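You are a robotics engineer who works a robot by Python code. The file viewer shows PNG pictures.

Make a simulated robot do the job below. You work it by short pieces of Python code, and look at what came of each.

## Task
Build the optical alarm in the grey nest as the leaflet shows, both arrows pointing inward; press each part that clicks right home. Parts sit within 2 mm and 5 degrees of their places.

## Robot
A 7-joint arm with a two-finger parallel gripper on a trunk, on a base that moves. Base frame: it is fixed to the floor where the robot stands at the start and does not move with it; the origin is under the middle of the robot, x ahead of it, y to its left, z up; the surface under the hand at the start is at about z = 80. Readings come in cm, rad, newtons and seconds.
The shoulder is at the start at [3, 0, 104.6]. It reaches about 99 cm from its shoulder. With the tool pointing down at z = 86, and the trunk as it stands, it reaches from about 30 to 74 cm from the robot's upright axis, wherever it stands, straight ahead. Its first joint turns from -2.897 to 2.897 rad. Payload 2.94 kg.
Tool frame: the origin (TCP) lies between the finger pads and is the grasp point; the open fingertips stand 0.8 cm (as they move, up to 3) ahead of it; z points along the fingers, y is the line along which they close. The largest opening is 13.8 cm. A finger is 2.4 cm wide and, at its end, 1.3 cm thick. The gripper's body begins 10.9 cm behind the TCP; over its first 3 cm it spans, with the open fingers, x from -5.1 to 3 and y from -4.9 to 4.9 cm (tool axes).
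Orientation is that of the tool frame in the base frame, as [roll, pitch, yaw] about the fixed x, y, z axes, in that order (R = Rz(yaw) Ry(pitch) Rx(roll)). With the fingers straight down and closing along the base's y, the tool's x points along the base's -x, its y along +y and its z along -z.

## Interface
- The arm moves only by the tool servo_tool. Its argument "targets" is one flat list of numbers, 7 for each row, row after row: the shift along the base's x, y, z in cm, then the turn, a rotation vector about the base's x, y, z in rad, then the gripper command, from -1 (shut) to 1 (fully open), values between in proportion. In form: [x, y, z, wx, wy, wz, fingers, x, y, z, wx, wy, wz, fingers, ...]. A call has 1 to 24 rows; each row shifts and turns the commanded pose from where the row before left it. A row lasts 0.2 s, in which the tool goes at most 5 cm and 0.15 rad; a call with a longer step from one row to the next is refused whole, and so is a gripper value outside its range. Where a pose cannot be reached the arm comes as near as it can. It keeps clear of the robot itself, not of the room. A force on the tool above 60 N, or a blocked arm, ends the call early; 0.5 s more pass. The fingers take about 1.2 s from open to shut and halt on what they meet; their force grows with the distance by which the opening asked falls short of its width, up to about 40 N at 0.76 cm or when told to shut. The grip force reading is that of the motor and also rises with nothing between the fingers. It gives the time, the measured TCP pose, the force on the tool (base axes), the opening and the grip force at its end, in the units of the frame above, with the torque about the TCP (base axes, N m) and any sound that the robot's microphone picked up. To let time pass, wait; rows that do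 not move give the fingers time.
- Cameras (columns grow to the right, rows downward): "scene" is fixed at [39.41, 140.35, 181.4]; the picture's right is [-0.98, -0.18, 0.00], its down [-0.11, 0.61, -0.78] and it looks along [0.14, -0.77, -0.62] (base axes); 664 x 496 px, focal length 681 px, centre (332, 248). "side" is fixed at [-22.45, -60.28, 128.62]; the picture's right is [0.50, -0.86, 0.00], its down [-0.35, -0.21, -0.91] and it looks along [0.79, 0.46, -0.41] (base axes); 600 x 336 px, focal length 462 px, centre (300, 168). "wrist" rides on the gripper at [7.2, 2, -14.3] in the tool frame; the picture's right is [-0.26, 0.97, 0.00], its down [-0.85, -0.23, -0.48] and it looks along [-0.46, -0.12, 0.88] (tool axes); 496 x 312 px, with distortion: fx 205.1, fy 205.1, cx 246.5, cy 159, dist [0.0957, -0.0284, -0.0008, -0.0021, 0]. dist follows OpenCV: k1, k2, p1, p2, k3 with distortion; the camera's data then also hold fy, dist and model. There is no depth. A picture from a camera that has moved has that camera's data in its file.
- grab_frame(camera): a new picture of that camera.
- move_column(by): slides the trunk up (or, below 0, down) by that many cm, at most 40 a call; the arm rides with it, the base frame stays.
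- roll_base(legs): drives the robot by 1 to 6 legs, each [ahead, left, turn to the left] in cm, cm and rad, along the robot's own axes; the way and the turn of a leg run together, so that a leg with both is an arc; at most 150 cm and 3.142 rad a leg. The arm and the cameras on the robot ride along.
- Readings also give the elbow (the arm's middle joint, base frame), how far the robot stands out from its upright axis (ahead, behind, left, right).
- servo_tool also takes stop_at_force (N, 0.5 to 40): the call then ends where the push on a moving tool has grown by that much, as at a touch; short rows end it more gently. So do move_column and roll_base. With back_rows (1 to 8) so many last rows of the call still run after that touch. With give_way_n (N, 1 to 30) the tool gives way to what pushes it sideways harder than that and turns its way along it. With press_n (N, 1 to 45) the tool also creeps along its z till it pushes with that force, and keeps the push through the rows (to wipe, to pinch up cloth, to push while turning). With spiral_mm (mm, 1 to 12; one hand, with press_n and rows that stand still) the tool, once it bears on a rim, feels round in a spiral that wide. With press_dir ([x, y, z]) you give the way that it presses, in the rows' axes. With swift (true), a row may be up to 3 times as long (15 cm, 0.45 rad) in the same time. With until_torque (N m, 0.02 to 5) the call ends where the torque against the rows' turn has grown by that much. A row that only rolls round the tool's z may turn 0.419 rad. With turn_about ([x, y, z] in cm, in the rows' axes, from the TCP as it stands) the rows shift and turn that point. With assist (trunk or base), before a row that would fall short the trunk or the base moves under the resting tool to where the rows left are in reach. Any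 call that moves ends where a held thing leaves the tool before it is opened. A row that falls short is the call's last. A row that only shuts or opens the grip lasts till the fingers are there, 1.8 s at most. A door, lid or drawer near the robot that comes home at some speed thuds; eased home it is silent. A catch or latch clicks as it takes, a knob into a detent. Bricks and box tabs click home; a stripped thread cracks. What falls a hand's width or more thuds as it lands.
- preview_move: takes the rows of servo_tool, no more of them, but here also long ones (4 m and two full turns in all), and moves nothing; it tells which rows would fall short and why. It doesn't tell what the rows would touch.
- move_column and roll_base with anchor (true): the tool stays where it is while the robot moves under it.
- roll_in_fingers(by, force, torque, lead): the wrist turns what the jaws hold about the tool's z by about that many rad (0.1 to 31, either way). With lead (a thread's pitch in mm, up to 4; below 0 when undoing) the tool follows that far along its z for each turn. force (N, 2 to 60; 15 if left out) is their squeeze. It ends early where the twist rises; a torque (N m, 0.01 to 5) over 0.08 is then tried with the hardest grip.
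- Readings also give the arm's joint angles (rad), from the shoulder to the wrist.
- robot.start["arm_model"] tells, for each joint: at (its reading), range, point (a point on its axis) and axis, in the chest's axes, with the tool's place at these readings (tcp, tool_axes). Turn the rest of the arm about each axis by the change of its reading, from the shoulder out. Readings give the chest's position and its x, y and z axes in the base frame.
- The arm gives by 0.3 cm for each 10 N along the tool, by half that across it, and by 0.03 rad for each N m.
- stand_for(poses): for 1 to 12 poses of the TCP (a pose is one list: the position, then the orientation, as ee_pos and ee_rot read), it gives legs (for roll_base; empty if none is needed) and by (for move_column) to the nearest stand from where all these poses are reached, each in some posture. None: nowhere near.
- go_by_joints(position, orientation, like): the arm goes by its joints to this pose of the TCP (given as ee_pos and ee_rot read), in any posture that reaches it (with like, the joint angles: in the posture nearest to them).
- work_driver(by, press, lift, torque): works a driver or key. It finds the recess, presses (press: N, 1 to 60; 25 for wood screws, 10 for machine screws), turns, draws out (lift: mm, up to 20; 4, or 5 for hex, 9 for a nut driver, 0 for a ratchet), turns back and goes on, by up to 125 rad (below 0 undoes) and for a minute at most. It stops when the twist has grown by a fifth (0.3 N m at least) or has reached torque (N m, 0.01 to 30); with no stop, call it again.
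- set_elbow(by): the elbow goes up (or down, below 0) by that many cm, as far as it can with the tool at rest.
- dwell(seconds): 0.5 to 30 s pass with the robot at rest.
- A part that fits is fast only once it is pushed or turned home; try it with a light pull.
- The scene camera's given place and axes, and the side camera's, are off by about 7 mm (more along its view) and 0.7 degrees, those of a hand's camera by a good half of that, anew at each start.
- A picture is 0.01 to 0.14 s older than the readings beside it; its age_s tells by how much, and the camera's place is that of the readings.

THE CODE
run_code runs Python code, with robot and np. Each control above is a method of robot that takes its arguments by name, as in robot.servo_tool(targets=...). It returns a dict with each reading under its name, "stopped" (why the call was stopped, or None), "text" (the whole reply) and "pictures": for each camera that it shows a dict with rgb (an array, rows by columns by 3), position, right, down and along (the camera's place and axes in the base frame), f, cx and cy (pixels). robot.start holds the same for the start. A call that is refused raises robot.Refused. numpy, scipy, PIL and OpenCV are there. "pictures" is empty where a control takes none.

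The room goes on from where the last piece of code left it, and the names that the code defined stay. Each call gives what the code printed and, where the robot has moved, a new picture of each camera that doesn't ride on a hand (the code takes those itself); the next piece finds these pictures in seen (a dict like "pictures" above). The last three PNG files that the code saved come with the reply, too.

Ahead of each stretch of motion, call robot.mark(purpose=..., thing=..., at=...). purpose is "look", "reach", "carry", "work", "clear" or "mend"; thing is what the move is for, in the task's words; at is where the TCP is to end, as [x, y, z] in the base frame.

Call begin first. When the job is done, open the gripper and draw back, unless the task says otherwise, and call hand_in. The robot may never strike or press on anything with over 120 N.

Request:
begin()

```text
The code runs in /workdir/runs/start0.
clock: 0.0
ee_pos: [43.18, -2.15, 109.28]
ee_rot: [3.141, 0.0, -3.141]
ft_force: [0.2, -0.3, 0.7]
wrist_torque: [0.01, 0.04, -0.01]
opening: 13.79
grip_force: 0.1
joint angles: [0.084, 0.052, 0.031, 1.728, -0.002, 1.361, -0.052]
elbow: [8.5, -0.37, 140.01]
trunk travel left (down, up): [-26.7, 18.7]
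robot x, y, heading: [0.06, -0.04, 0.003]
stands out: [48.3, 28.3, 28.3, 28.3]
chest position: [0.04, 0.06, 104.57]
chest axes: [[1.0, 0.0, 0.0], [0.0, 1.0, 0.0], [0.0, 0.0, 1.0]]
at 0 s; pictures: scene, side
```

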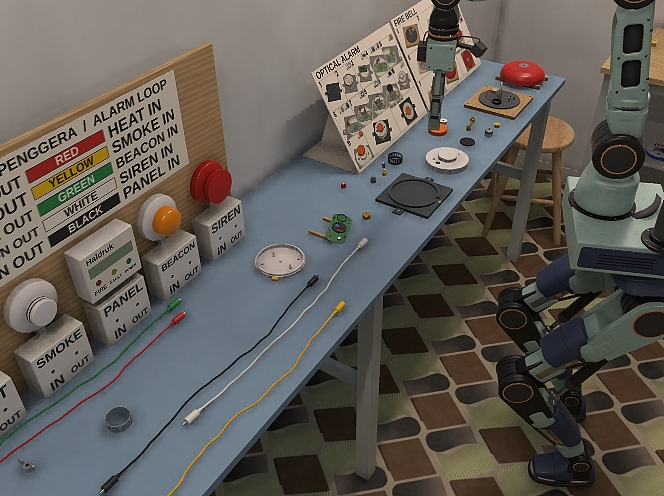

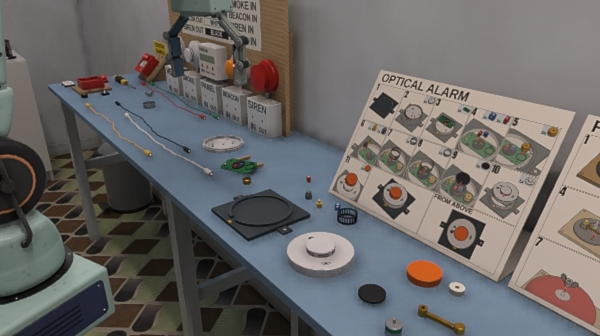

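```python
from PIL import Image
import cv2, pickle
print(robot.start.keys())
print(robot.start['arm_model'])
def save(p,name,scale=1,box=None):
    im=Image.fromarray(p['rgb'] if isinstance(p,dict) else p)
    if box: im=im.crop(box)
    im=im.resize((int(im.width*scale),int(im.height*scale)),Image.LANCZOS if scale<1 else Image.BICUBIC)
    im.save(name)
def grab(c):
    r=robot.grab_frame(camera=c); return r['pictures'][c]
w0=grab('wrist'); sd0=grab('side'); sc0=grab('scene')
print({k:v for k,v in w0.items() if k!='rgb'})
print({k:v for k,v in sd0.items() if k!='rgb'})
save(w0,'w0.png',3)
save(sd0,'sd.png',5,(325,60,585,290))
save(sc0,'sc.png',4,(240,10,570,300))
```

```text
dict_keys(['stopped', 'text', 'clock', 'ee_pos', 'ee_rot', 'ft_force', 'wrist_torque', 'opening', 'grip_force', 'joint angles', 'elbow', 'trunk travel left (down, up)', 'robot x, y, heading', 'stands out', 'chest position', 'chest axes', 'pictures', 'arm_model'])
{'at': [0.08447, 0.05253, 0.03194, 1.72805, -0.00192, 1.36101, -0.05219], 'range': [[-2.86234, 2.86234], [-1.46608, 2.05949], [-2.56563, 2.56563], [0.03491, 2.56563], [-2.86234, 2.86234], [-2.00713, 2.00713], [-3.00197, 3.00197]], 'point': [[3.0, 0.0, -14.0], [3.0, 0.0, 0.0], [3.57, -0.05, 10.79], [8.3, -0.34, 35.77], [19.95, -0.95, 36.78], [43.2, -2.17, 31.82], [43.19, -2.17, 24.82]], 'axis': [[0.0, 0.0, -1.0], [0.0843, 0.9964, 0.0], [0.0524, -0.0044, 0.9986], [0.0526, 0.9986, 0.0017], [0.9767, -0.0511, -0.2083], [0.0522, 0.9986, -0.0002], [0.0, -0.0002, -1.0]], 'slides': [False, False, False, False, False, False, False], 'tcp': [43.19, -2.17, 4.62], 'tool_axes': [[-1.0, 0.0, 0.0], [0.0, 1.0, -0.0002], [0.0, -0.0002, -1.0]]}
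{'position': array([ 3.5850e+01, -1.2000e-01,  1.2366e+02]), 'right': array([2.624e-01, 9.650e-01, 7.000e-04]), 'down': array([ 0.8483, -0.2311,  0.4764]), 'along': array([ 0.4599, -0.1244, -0.8793]), 'f': 205.1, 'cx': 246.5, 'cy': 159.0, 'fy': 205.1, 'dist': array([ 0.0957, -0.0284, -0.0008, -0.0021,  0.    ]), 'model': 'radial', 'age_s': 0.035}
{'position': array([-22.45, -60.28, 128.62]), 'right': array([ 0.5027, -0.8645,  0.    ]), 'down': array([-0.354 , -0.2059, -0.9123]), 'along': array([ 0.7887,  0.4586, -0.4095]), 'f': 461.6, 'cx': 300.0, 'cy': 168.0, 'age_s': 0.048}
at 0 s; pictures: w0.png, sd.png, sc.png
```

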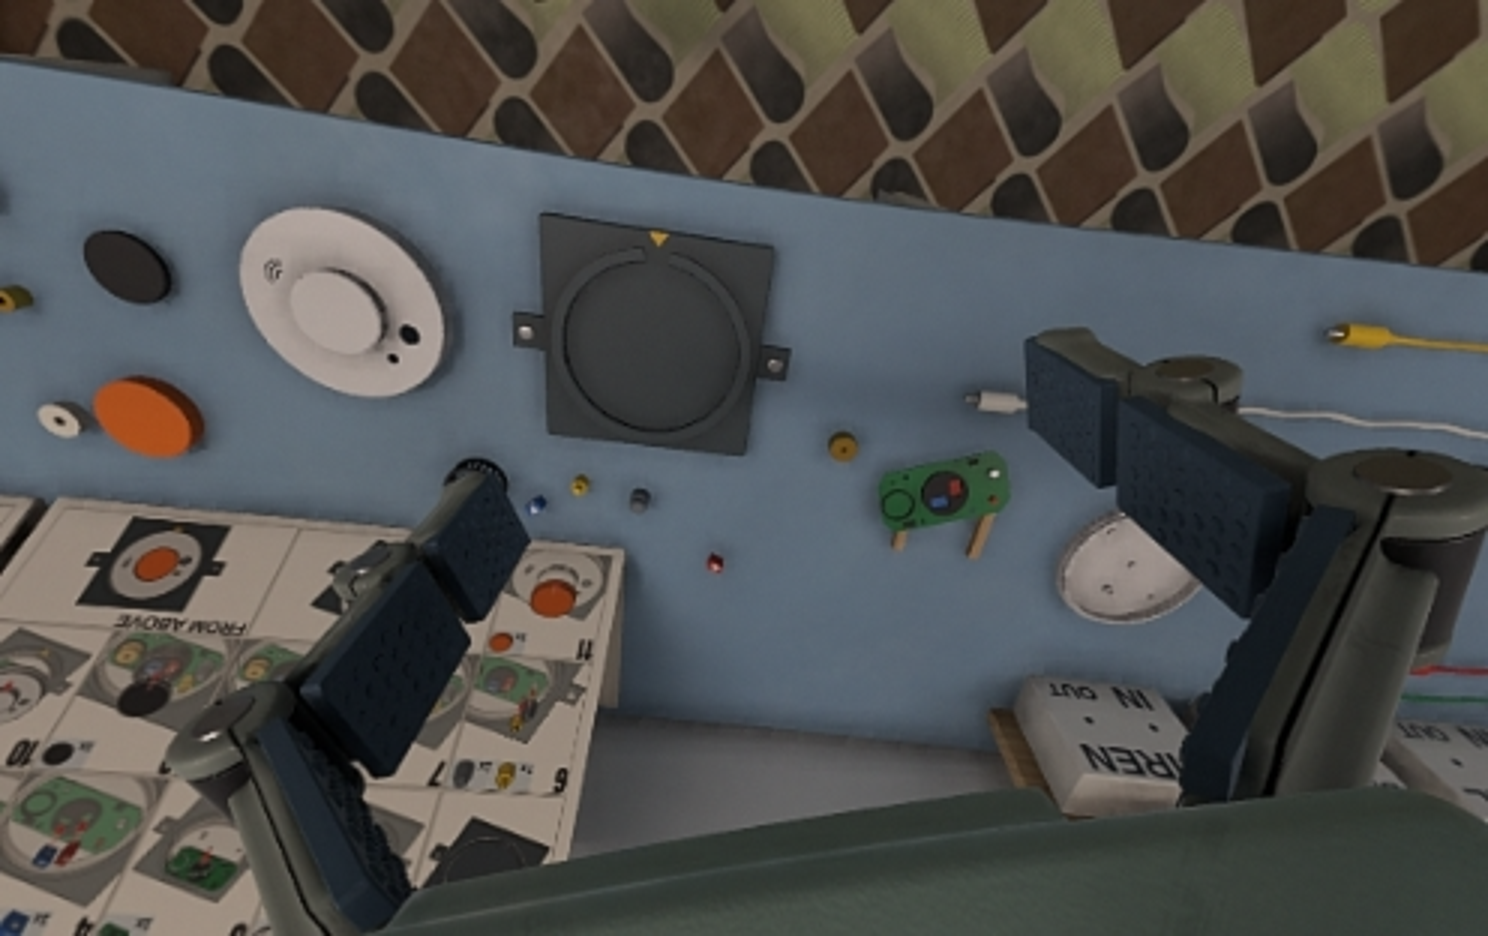

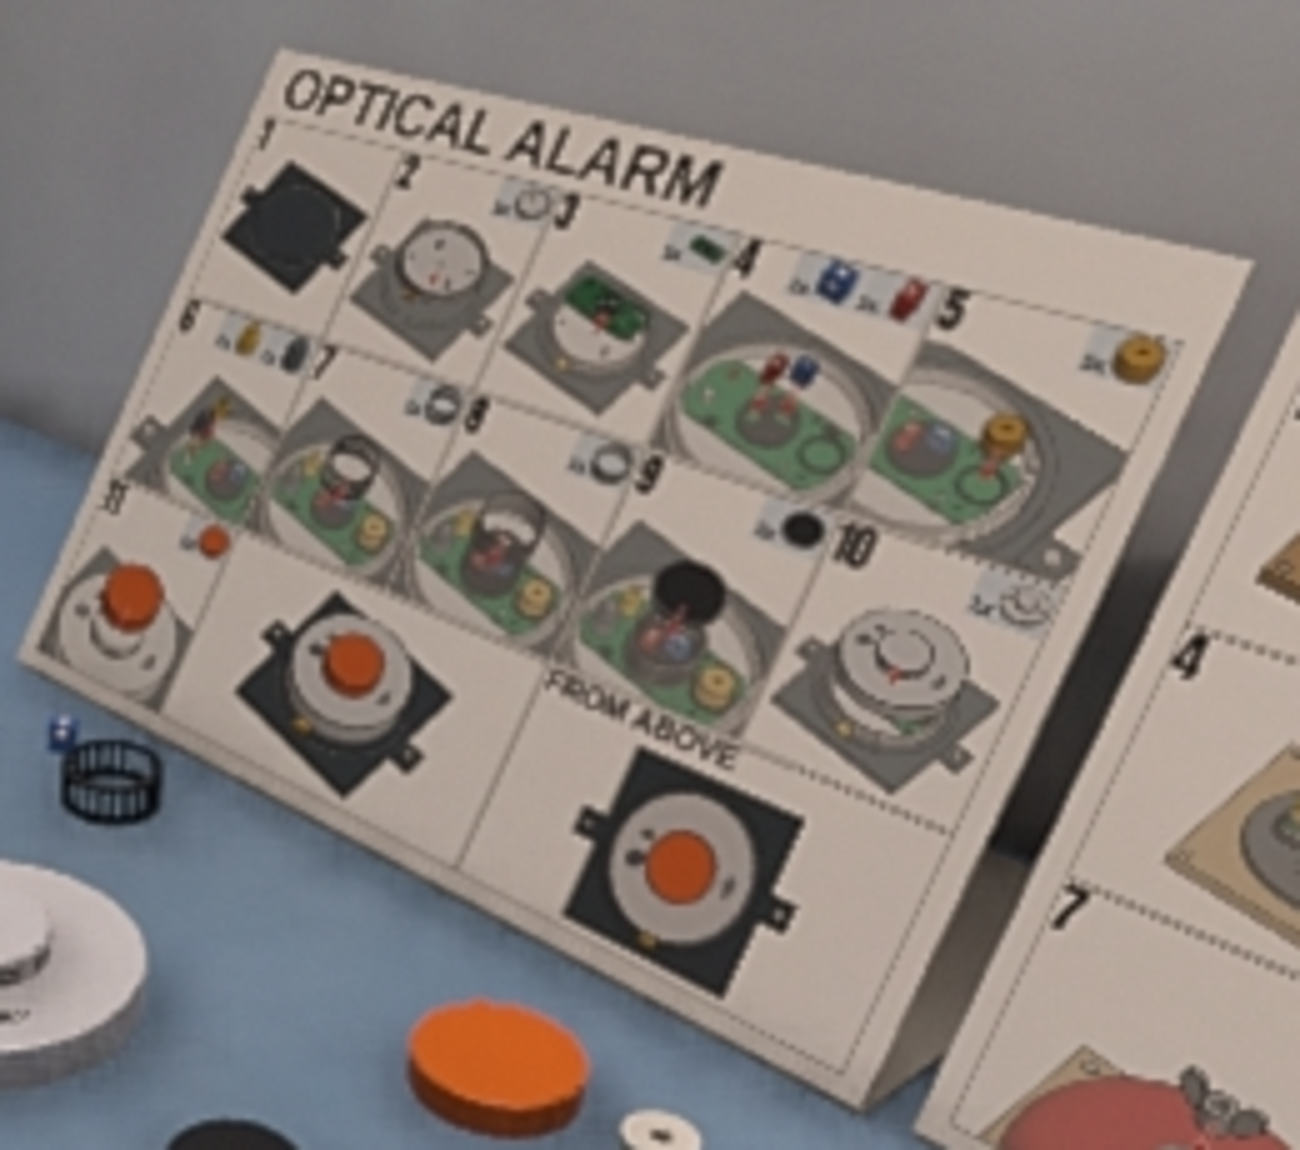

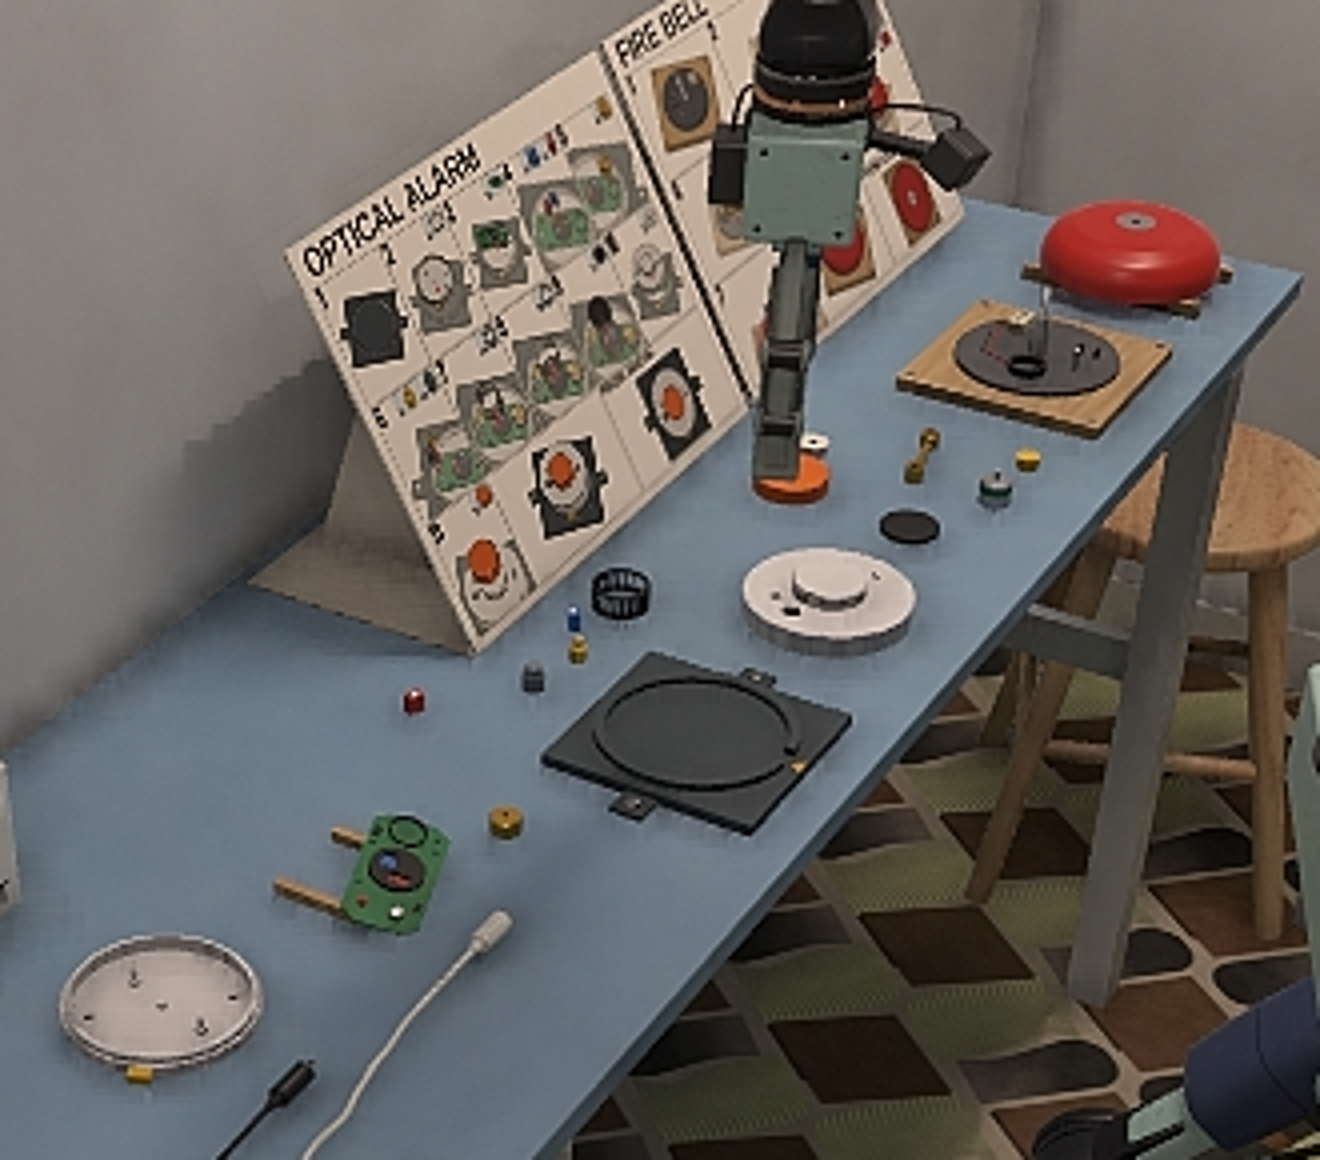

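```python
from scipy.spatial.transform import Rotation as Rot
def ray(p,u,v):
    if 'dist' in p:
        K=np.array([[p['f'],0,p['cx']],[0,p['fy'],p['cy']],[0,0,1]])
        x,y=cv2.undistortPointsIter(np.array([[[u,v]]],float),K,np.array(p['dist']),None,None,(3,50,1e-9))[0,0]
    else:
        x=(u-p['cx'])/p['f']; y=(v-p['cy'])/p['f']
    d=np.array(p['along'])+x*np.array(p['right'])+y*np.array(p['down'])
    return np.array(p['position'],float), d/np.linalg.norm(d)
def onz(p,u,v,z):
    o,d=ray(p,u,v); return o+d*(z-o[2])/d[2]
def proj(p,P):
    P=np.atleast_2d(np.array(P,float))-np.array(p['position'])
    Z=P@np.array(p['along']); x=P@np.array(p['right'])/Z; y=P@np.array(p['down'])/Z
    if 'dist' in p:
        k1,k2,p1,p2,k3=p['dist']; r2=x*x+y*y; k=1+k1*r2+k2*r2*r2+k3*r2**3
        x,y=x*k+2*p1*x*y+p2*(r2+2*x*x), y*k+p1*(r2+2*y*y)+2*p2*x*y
    return np.stack([p['cx']+p['f']*x,p['cy']+p.get('fy',p['f'])*y],-1)
def tri(obs):
    A=np.zeros((3,3));b=np.zeros(3)
    for p,u,v in obs:
        o,d=ray(p,u,v);M=np.eye(3)-np.outer(d,d);A+=M;b+=M@o
    X=np.linalg.solve(A,b)
    return X,[np.round(proj(p,X)[0]-[u,v],1) for p,u,v in obs]
np.set_printoptions(precision=3,suppress=True)
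print('mesh',onz(sc0,118,421,80),onz(sd0,149.5,106,80))
for n,(u,v) in dict(nest=(658,345),base=(1132,565),pcb=(945,492),buz=(843,447),red=(715,563),grey=(640,499),yel=(580,485),blue=(537,505),lab=(475,478),cover=(340,300),lid=(127,266),cap=(148,416)).items():
    print(n,onz(w0,u/3,v/3,80.7))
for n,(u,v) in dict(nest=(697,735),base=(160,1003),pcb=(395,872),buz=(506,822),red=(414,700),grey=(534,678),yel=(578,650),blue=(573,618),lab=(620,593),cover=(828,600),lid=(910,526),cap=(792,480)).items():
    print(n,onz(sc0,u/4+240,v/4+10,80.7))
print('leaflet corners')
print(tri([(sd0,325+281/5,60+50/5),(sc0,240+285/4,10+250/4)]))
print(tri([(sd0,325+1253/5,60+263/5),(sc0,240+600/4,10+45/4)]))
print(tri([(sd0,325+20/5,60+660/5),(sc0,240+475/4,10+655/4)]))
print(tri([(sd0,325+862/5,60+1110/5),(sc0,240+750/4,10+405/4)]))
save(sd0,'a.png',5,(190,120,480,336))
save(sc0,'b.png',6,(0,370,200,496))
save(sd0,'c.png',5,(40,30,300,180))
```

```text
mesh [91.51  70.935 80.   ] [91.465 69.861 80.   ]
nest [46.567 -8.967 80.7  ]
base [74.99  23.207 80.7  ]
pcb [63.949  9.274 80.7  ]
buz [57.879  2.206 80.7  ]
red [ 65.86  -10.423  80.7  ]
grey [ 58.16  -14.473  80.7  ]
yel [ 55.694 -18.597  80.7  ]
blue [ 56.518 -22.583  80.7  ]
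lab [ 52.992 -26.126  80.7  ]
cover [ 38.505 -28.221  80.7  ]
lid [ 33.567 -39.5    80.7  ]
cap [ 42.571 -45.391  80.7  ]
nest [ 44.853 -11.678  80.7  ]
base [73.213 21.888 80.7  ]
pcb [61.939  6.868 80.7  ]
buz [55.923  0.382 80.7  ]
red [ 63.999 -12.507  80.7  ]
grey [ 56.395 -16.673  80.7  ]
yel [ 53.867 -20.774  80.7  ]
blue [ 54.717 -24.92   80.7  ]
lab [ 51.823 -28.91   80.7  ]
cover [ 37.148 -30.593  80.7  ]
lid [ 31.669 -42.349  80.7  ]
cap [ 40.702 -47.878  80.7  ]
leaflet corners
(array([ 74.838, -24.539, 106.658]), [array([ 0.2, -0.4]), array([0.1, 0.4])])
(array([ 58.463, -62.717, 107.447]), [array([ 1.1, -1.7]), array([0.1, 1. ])])
(array([ 60.981, -19.145,  80.785]), [array([-0.8,  1. ]), array([-0.6, -0.8])])
(array([ 44.725, -57.446,  81.95 ]), [array([-0.4,  0.6]), array([-0.2, -0.3])])
at 0 s; pictures: a.png, b.png, c.png
```

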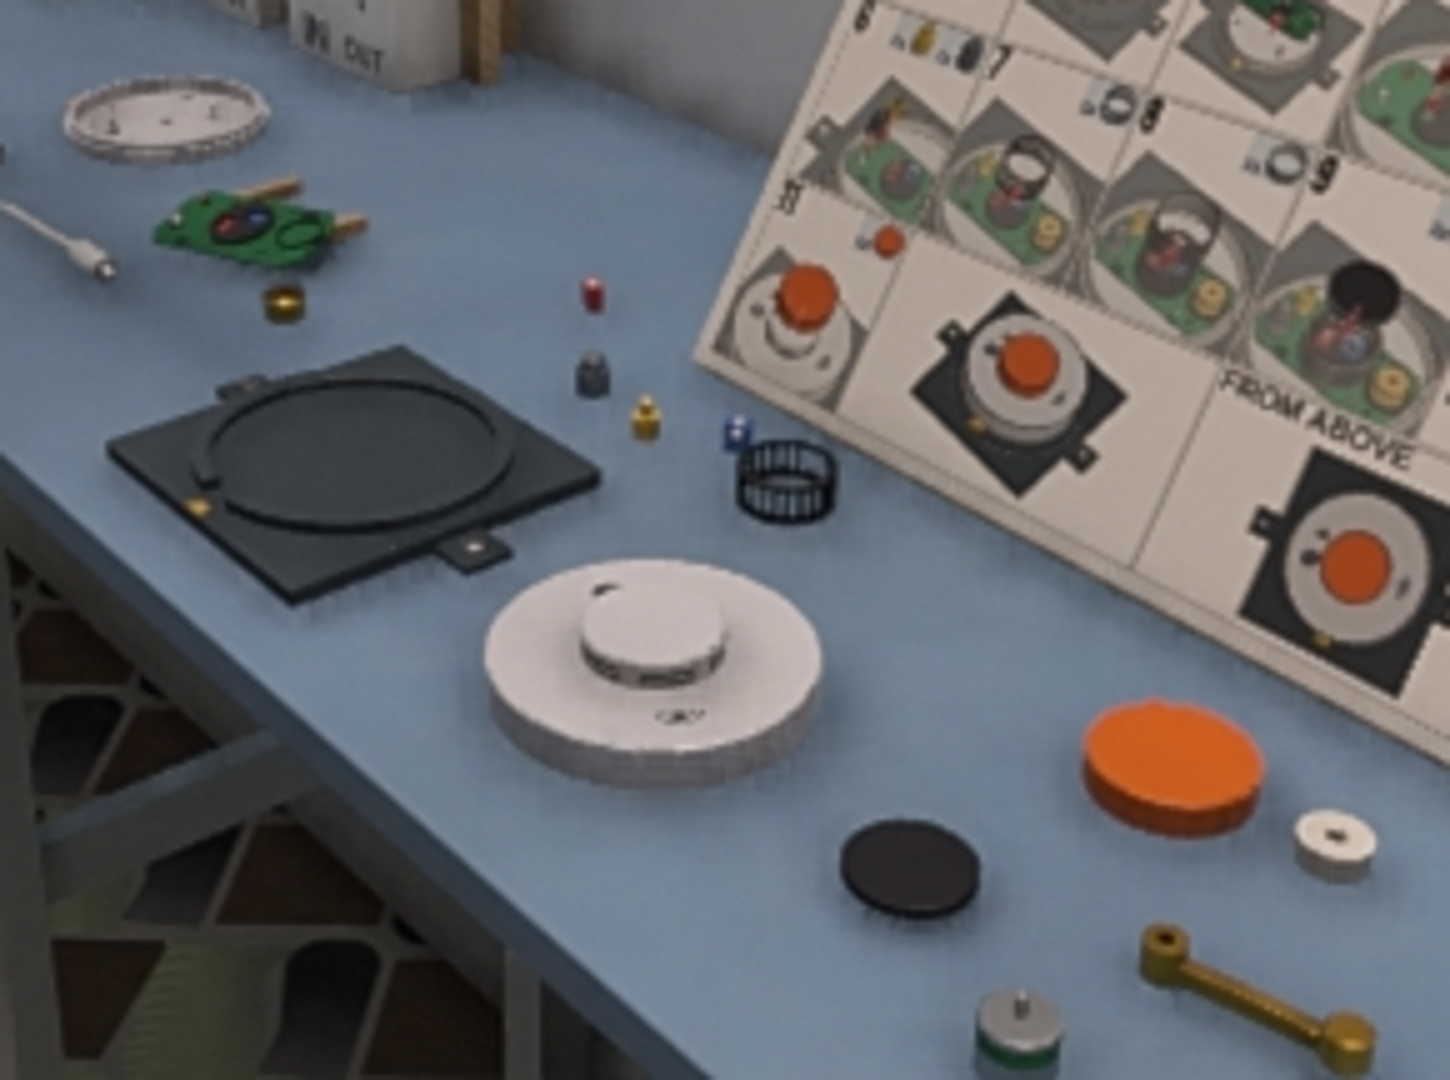

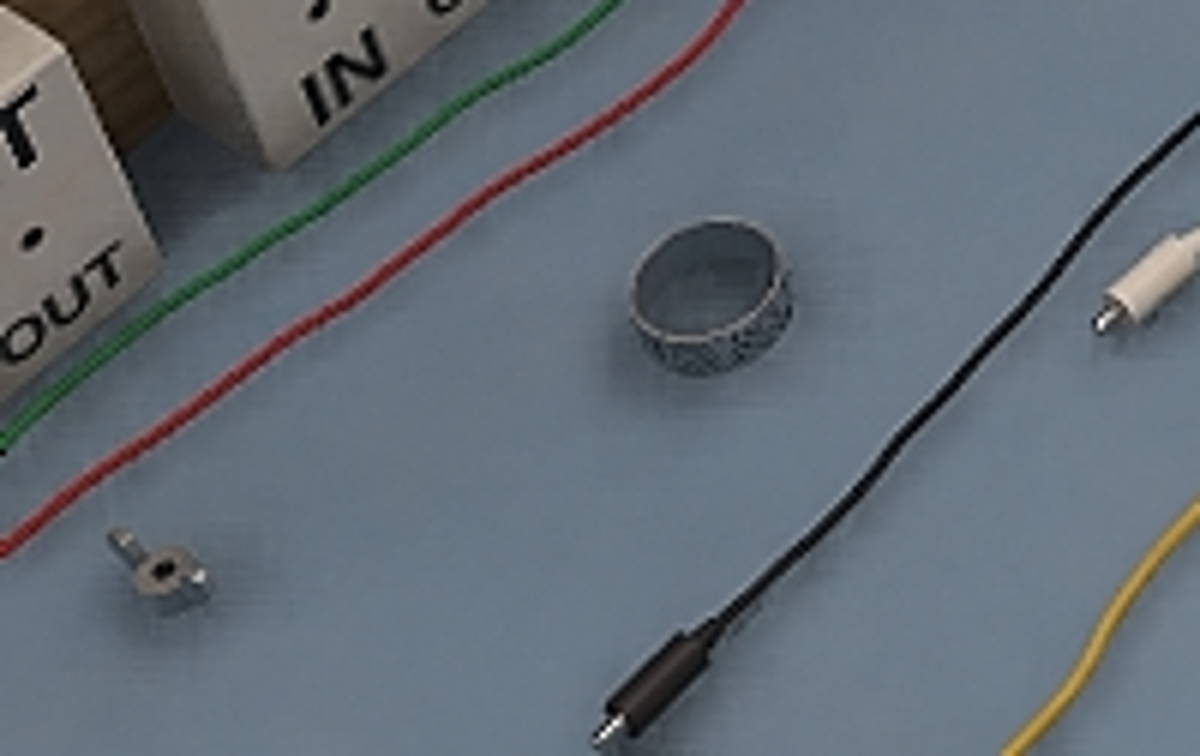

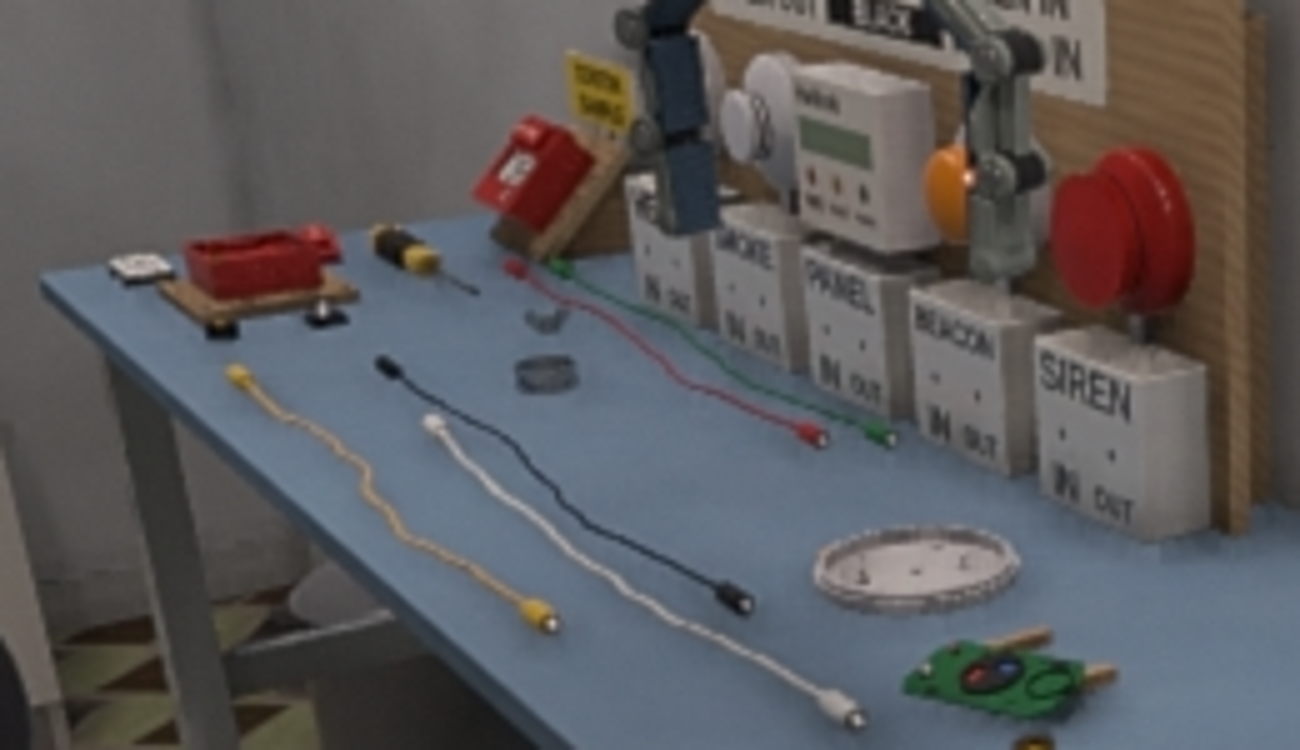

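```python
fr=[grab('side')['rgb'].astype(float) for i in range(6)]
print([np.abs(f-fr[0]).mean() for f in fr])
avg=np.mean(fr,0).astype(np.uint8)
src=np.float32([[325+281/5,60+50/5],[325+1253/5,60+263/5],[325+862/5,60+1110/5],[325+20/5,60+660/5]])-0.5
dst=np.float32([[0,0],[1680,0],[1680,1188],[0,1188]])
H=cv2.getPerspectiveTransform(src,dst)
save(cv2.warpPerspective(avg,H,(1680,1188),flags=cv2.INTER_LANCZOS4),'a.png')
```

```text
[np.float64(0.0), np.float64(0.8018386243386243), np.float64(0.8005291005291005), np.float64(0.8015906084656085), np.float64(0.8006994047619047), np.float64(0.7992559523809524)]
at 0 s; pictures: a.png
```

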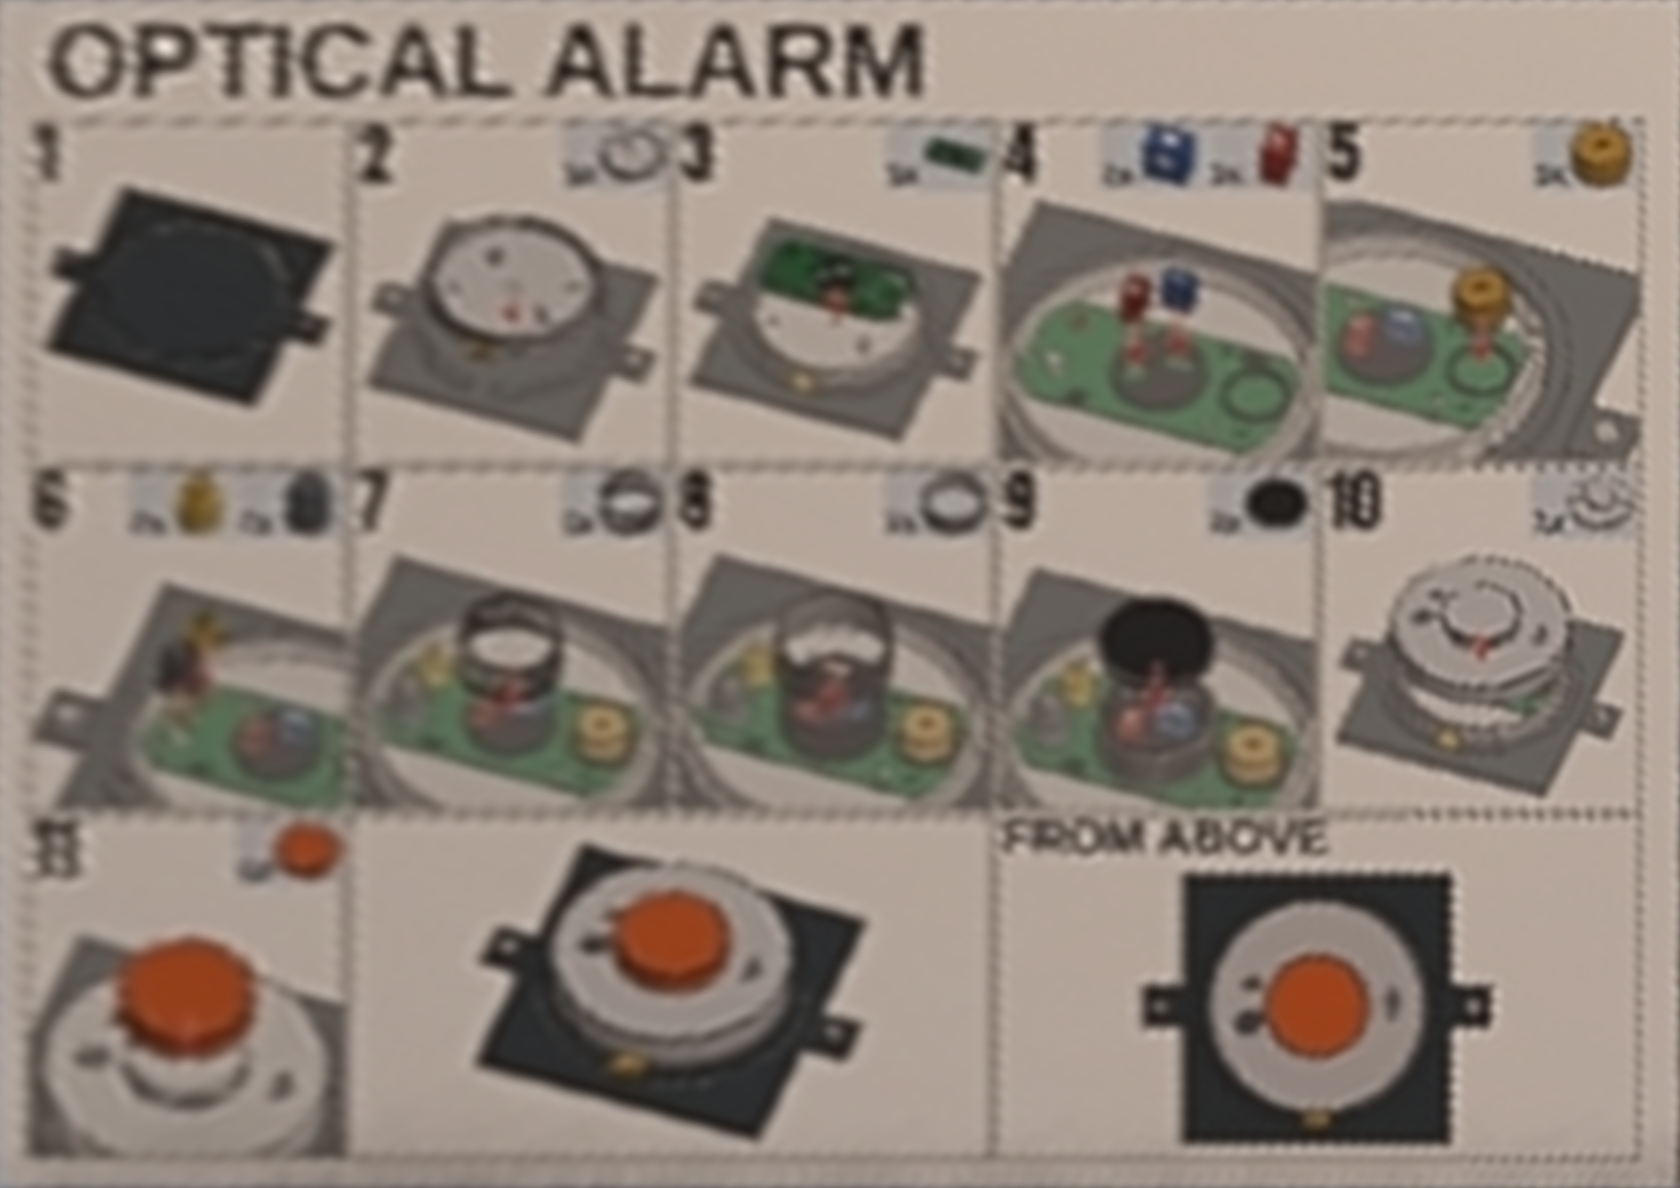

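```python
from PIL import ImageDraw
def grabavg(c,n=4):
    r=robot.grab_frame(camera=c); p=dict(r['pictures'][c]); a=p['rgb'].astype(np.float32)
    for i in range(n-1): a+=grab(c)['rgb']
    p['f32']=a/n; p['rgb']=np.clip(a/n+.5,0,255).astype(np.uint8); p['r']={k:v for k,v in r.items() if k!='pictures'}
    return p
def ortho(p,c,half,z,n=900,grid=1.0,gain=1.0):
    # image: up=+x, left=+y
    s=(np.arange(n)+.5)/n*2*half-half
    X,Y=np.meshgrid(c[0]-s,c[1]-s,indexing='ij')
    uv=proj(p,np.stack([X.ravel(),Y.ravel(),np.full(X.size,z)],-1)).reshape(n,n,2).astype(np.float32)-0.5
    im=cv2.remap(p.get('f32',p['rgb'].astype(np.float32)),uv[...,0],uv[...,1],cv2.INTER_CUBIC)
    im=Image.fromarray(np.clip(im*gain,0,255).astype(np.uint8))
    if grid:
        d=ImageDraw.Draw(im,'RGBA')
        for g in np.arange(np.ceil((c[0]-half)/grid)*grid,c[0]+half,grid):
            r=(c[0]+half-g)/(2*half)*n; d.line([(0,r),(n,r)],fill=(255,255,0,50)); d.text((2,r),f'{g:.1f}',fill=(255,255,0,255))
        for g in np.arange(np.ceil((c[1]-half)/grid)*grid,c[1]+half,grid):
            r=(c[1]+half-g)/(2*half)*n; d.line([(r,0),(r,n)],fill=(255,255,0,50)); d.text((r,2),f'{g:.1f}',fill=(255,255,0,255))
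    return np.array(im)
W=[grabavg('wrist')]; SC0=grabavg('scene'); SD0=grabavg('side')
print(W[0]['r'])
e1=onz(w0,0,55/3,80); e2=onz(w0,1480/3,268/3,80); print(e1,e2)
t=(e2-e1)/np.linalg.norm(e2-e1); print(t,np.degrees(np.arctan2(t[1],t[0])), np.cross(e1[:2],t[:2]))
save(ortho(W[0],(55,-10),42,80.5,1200,5),'a.png')
save(np.hstack([ortho(SC0,(73.2,22),8,80.5,700),ortho(W[0],(75,23),8,80.5,700)]),'b.png')
print(robot.stand_for(poses=[[75,23,82,np.pi,0,np.pi-0.8],[75,23,95,np.pi,0,np.pi-0.8]]))
```

```text
{'stopped': None, 'text': 'taken', 'taken': ''}
[ 22.375 -38.721  80.   ] [56.527 43.717 80.   ]
[0.383 0.924 0.   ] 67.49685757532029 35.490795238226355
{'stopped': None, 'text': 'legs: [[22.5, 7.5, 0.0]]\nby: 0.0', 'legs': [[22.5, 7.5, 0.0]], 'by': 0.0, 'pictures': {}}
at 0 s; pictures: scene, side, a.png, b.png
```

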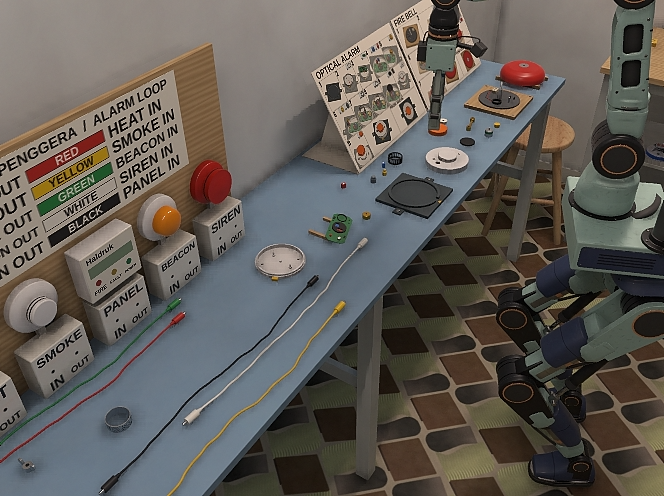

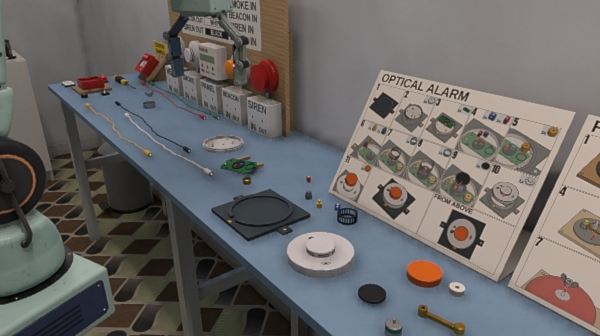

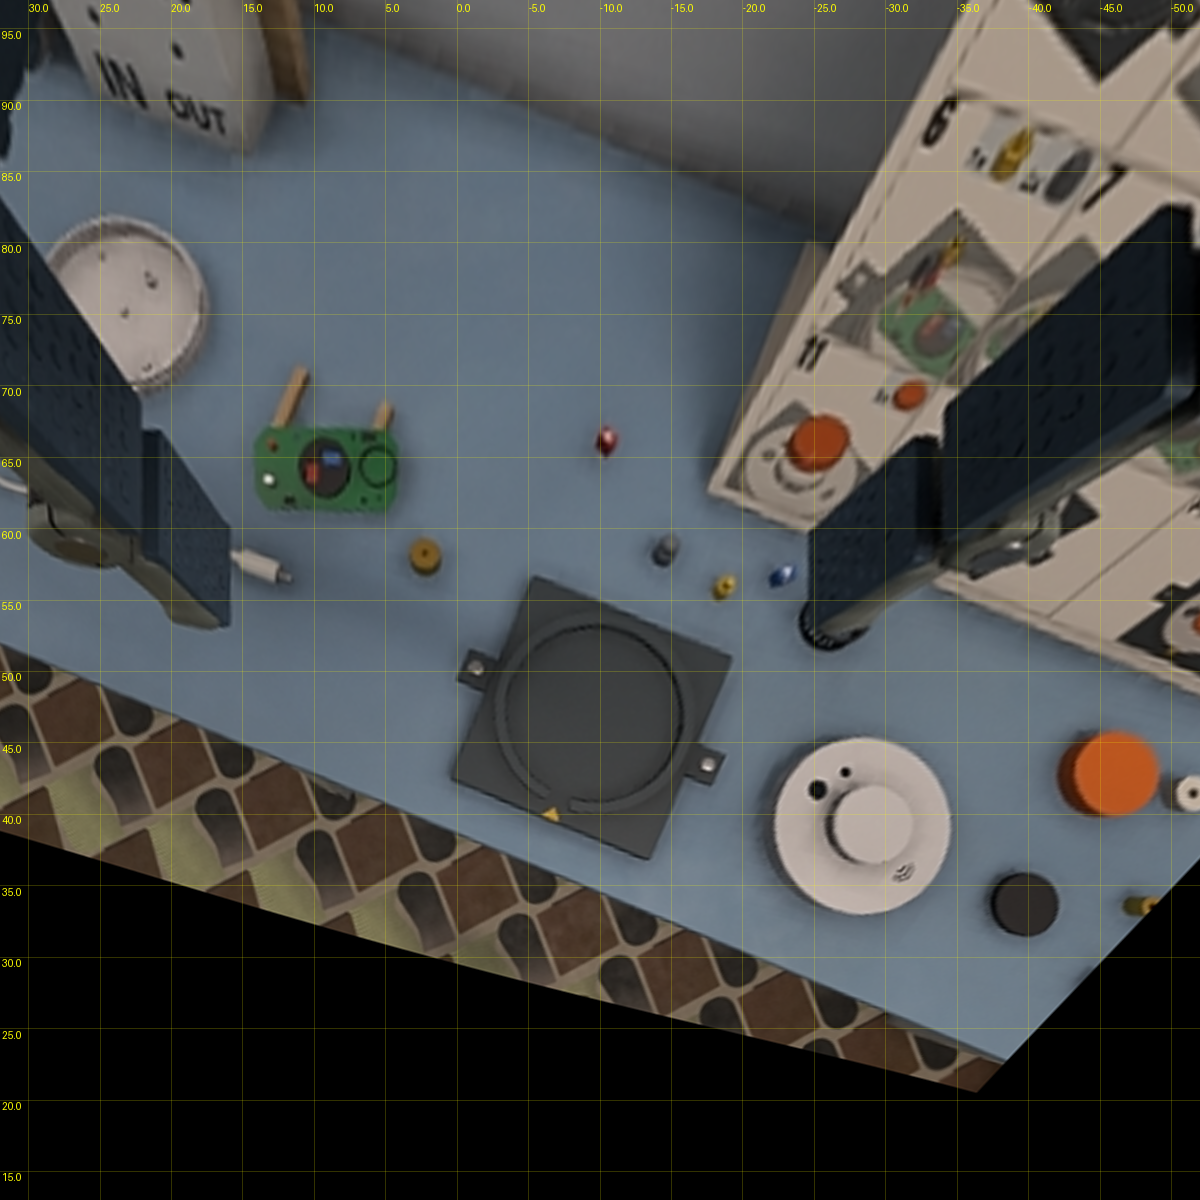

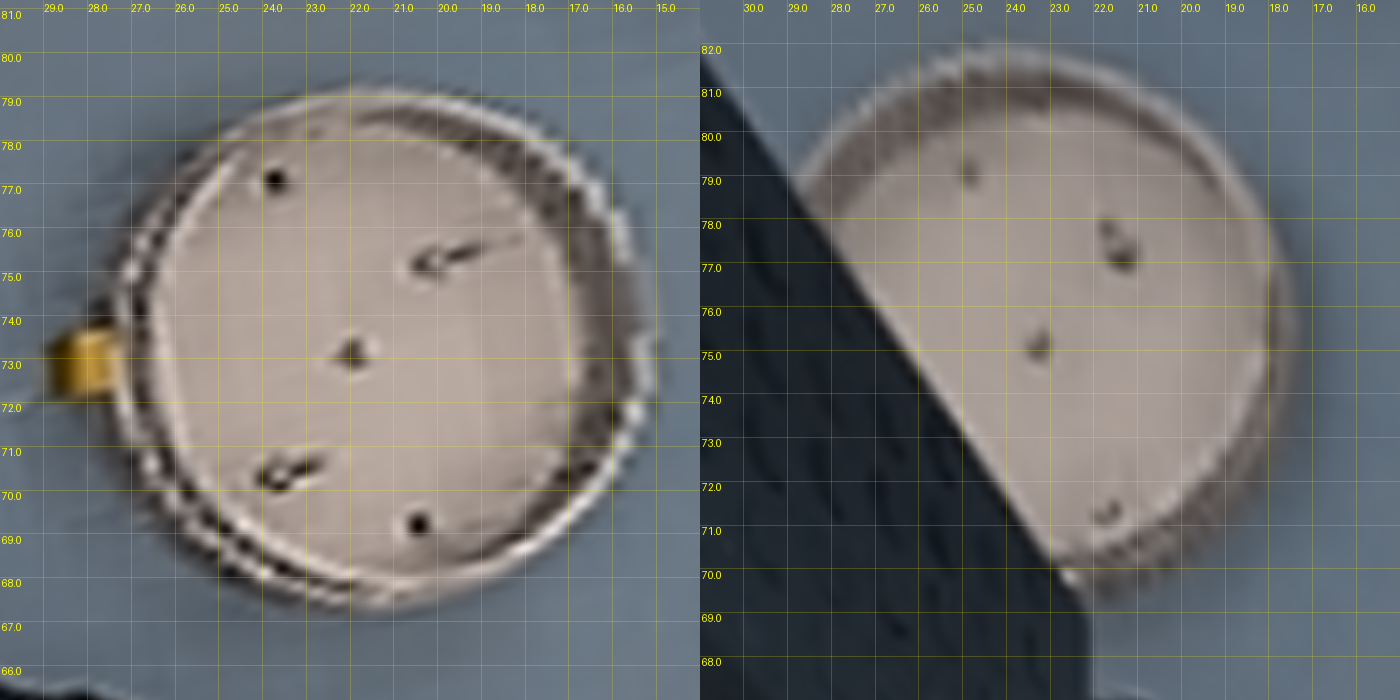

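```python
R0=np.diag([-1.,1,-1])
def Rpsi(psi): return Rot.from_euler('z',psi,degrees=True).as_matrix()@R0
S=dict(robot.start)
def curR(): return Rot.from_euler('xyz',S['ee_rot']).as_matrix()
def prev(pts):
    p=np.array(S['ee_pos'],float);R=curR();rows=[]
    for q,psi in pts:
        Rn=Rpsi(psi); rows+=list(np.array(q)-p)+list(Rot.from_matrix(Rn@R.T).as_rotvec())+[1]; p=np.array(q,float);R=Rn
    print(robot.preview_move(targets=[float(x) for x in rows])['text'])
prev([((66.5,8.7,100),-60),((66.5,8.7,90),-88),((66.5,8.7,81),-88),((38,-24,90),-22),((38,-24,82),-22)])
prev([((34,-60,95),-22),((34,-60,82),-22)])
```

```text
every row is in reach
every row is in reach
at 0 s; pictures: scene, side
```

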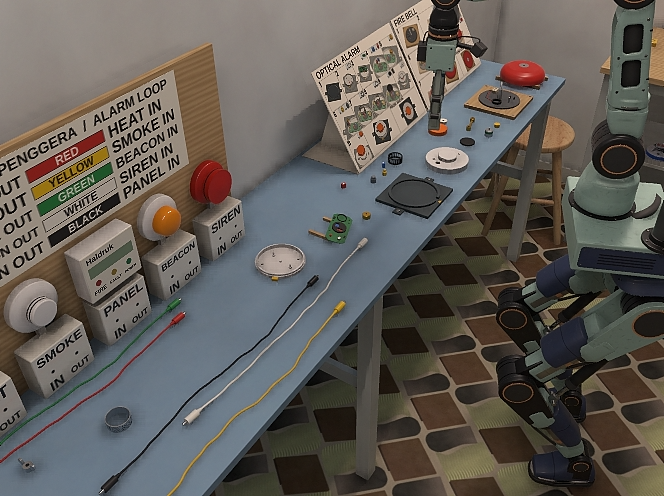

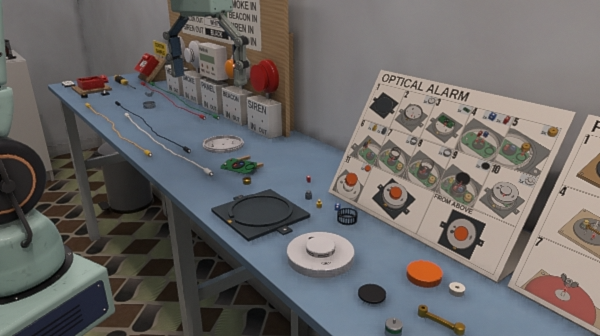

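```python
LOG=[]
def upd(r,show=True):
    S.update({k:v for k,v in r.items() if k!='pictures'}); LOG.append({k:v for k,v in r.items() if k!='pictures'})
    if show:
        e=Rot.from_matrix(curR()@R0.T).as_euler('xyz',degrees=True)
        print('t',r['clock'],'pos',r['ee_pos'],'rpy',np.round(e,2),'F',r['ft_force'],'T',r['wrist_torque'],'open',r['opening'],'grip',r['grip_force'],'stop',r['stopped'])
        known={'stopped','text','clock','ee_pos','ee_rot','ft_force','wrist_torque','opening','grip_force','joint angles','elbow','trunk travel left (down, up)','robot x, y, heading','stands out','chest position','chest axes','pictures'}
        ex={k:v for k,v in r.items() if k not in known}
        if ex: print('   ',ex)
    return r
def snap(name=''):
    p=grabavg('wrist'); p['S']=dict(S); p['name']=name; W.append(p)
    R=curR(); 
    print('snap',len(W)-1,name,'cam in tool',R.T@(p['position']-np.array(S['ee_pos'])),R.T@p['along'],R.T@p['right'])
    return p
W[0]['S']=dict(S); W[0]['name']='start'
robot.mark(purpose='reach',thing='white base of the alarm',at=[74.5,22.7,81.5])
r=upd(robot.roll_base(legs=[[8,14,0]])); print(r['text'])
p=snap('after drive'); save(p,'a.png',3)
```

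```text
t 2.0 pos [51.26, 11.71, 109.23] rpy [0.03 0.   0.03] F [-0.2, 1.1, -0.6] T [-0.02, 0.01, 0.0] open 13.79 grip 0.0 stop None
clock: 2.0
ee_pos: [51.26, 11.71, 109.23]
ee_rot: [3.141, 0.0, -3.141]
ft_force: [-0.2, 1.1, -0.6]
wrist_torque: [-0.02, 0.01, 0.0]
opening: 13.79
grip_force: 0.0
joint angles: [0.084, 0.052, 0.031, 1.728, -0.002, 1.361, -0.052]
elbow: [16.29, 13.44, 140.46]
trunk travel left (down, up): [-26.7, 18.7]
robot x, y, heading: [8.08, 14.16, -0.0]
stands out: [48.3, 28.3, 28.3, 28.3]
chest position: [7.98, 13.85, 104.68]
chest axes: [[1.0, 0.0, -0.0001], [0.0, 1.0, -0.0001], [0.0001, 0.0001, 1.0]]
snap 1 after drive cam in tool [  7.369   2.003 -14.309] [-0.458 -0.128  0.88 ] [-0.263  0.965  0.003]
at 2 s; pictures: scene, side, a.png
```

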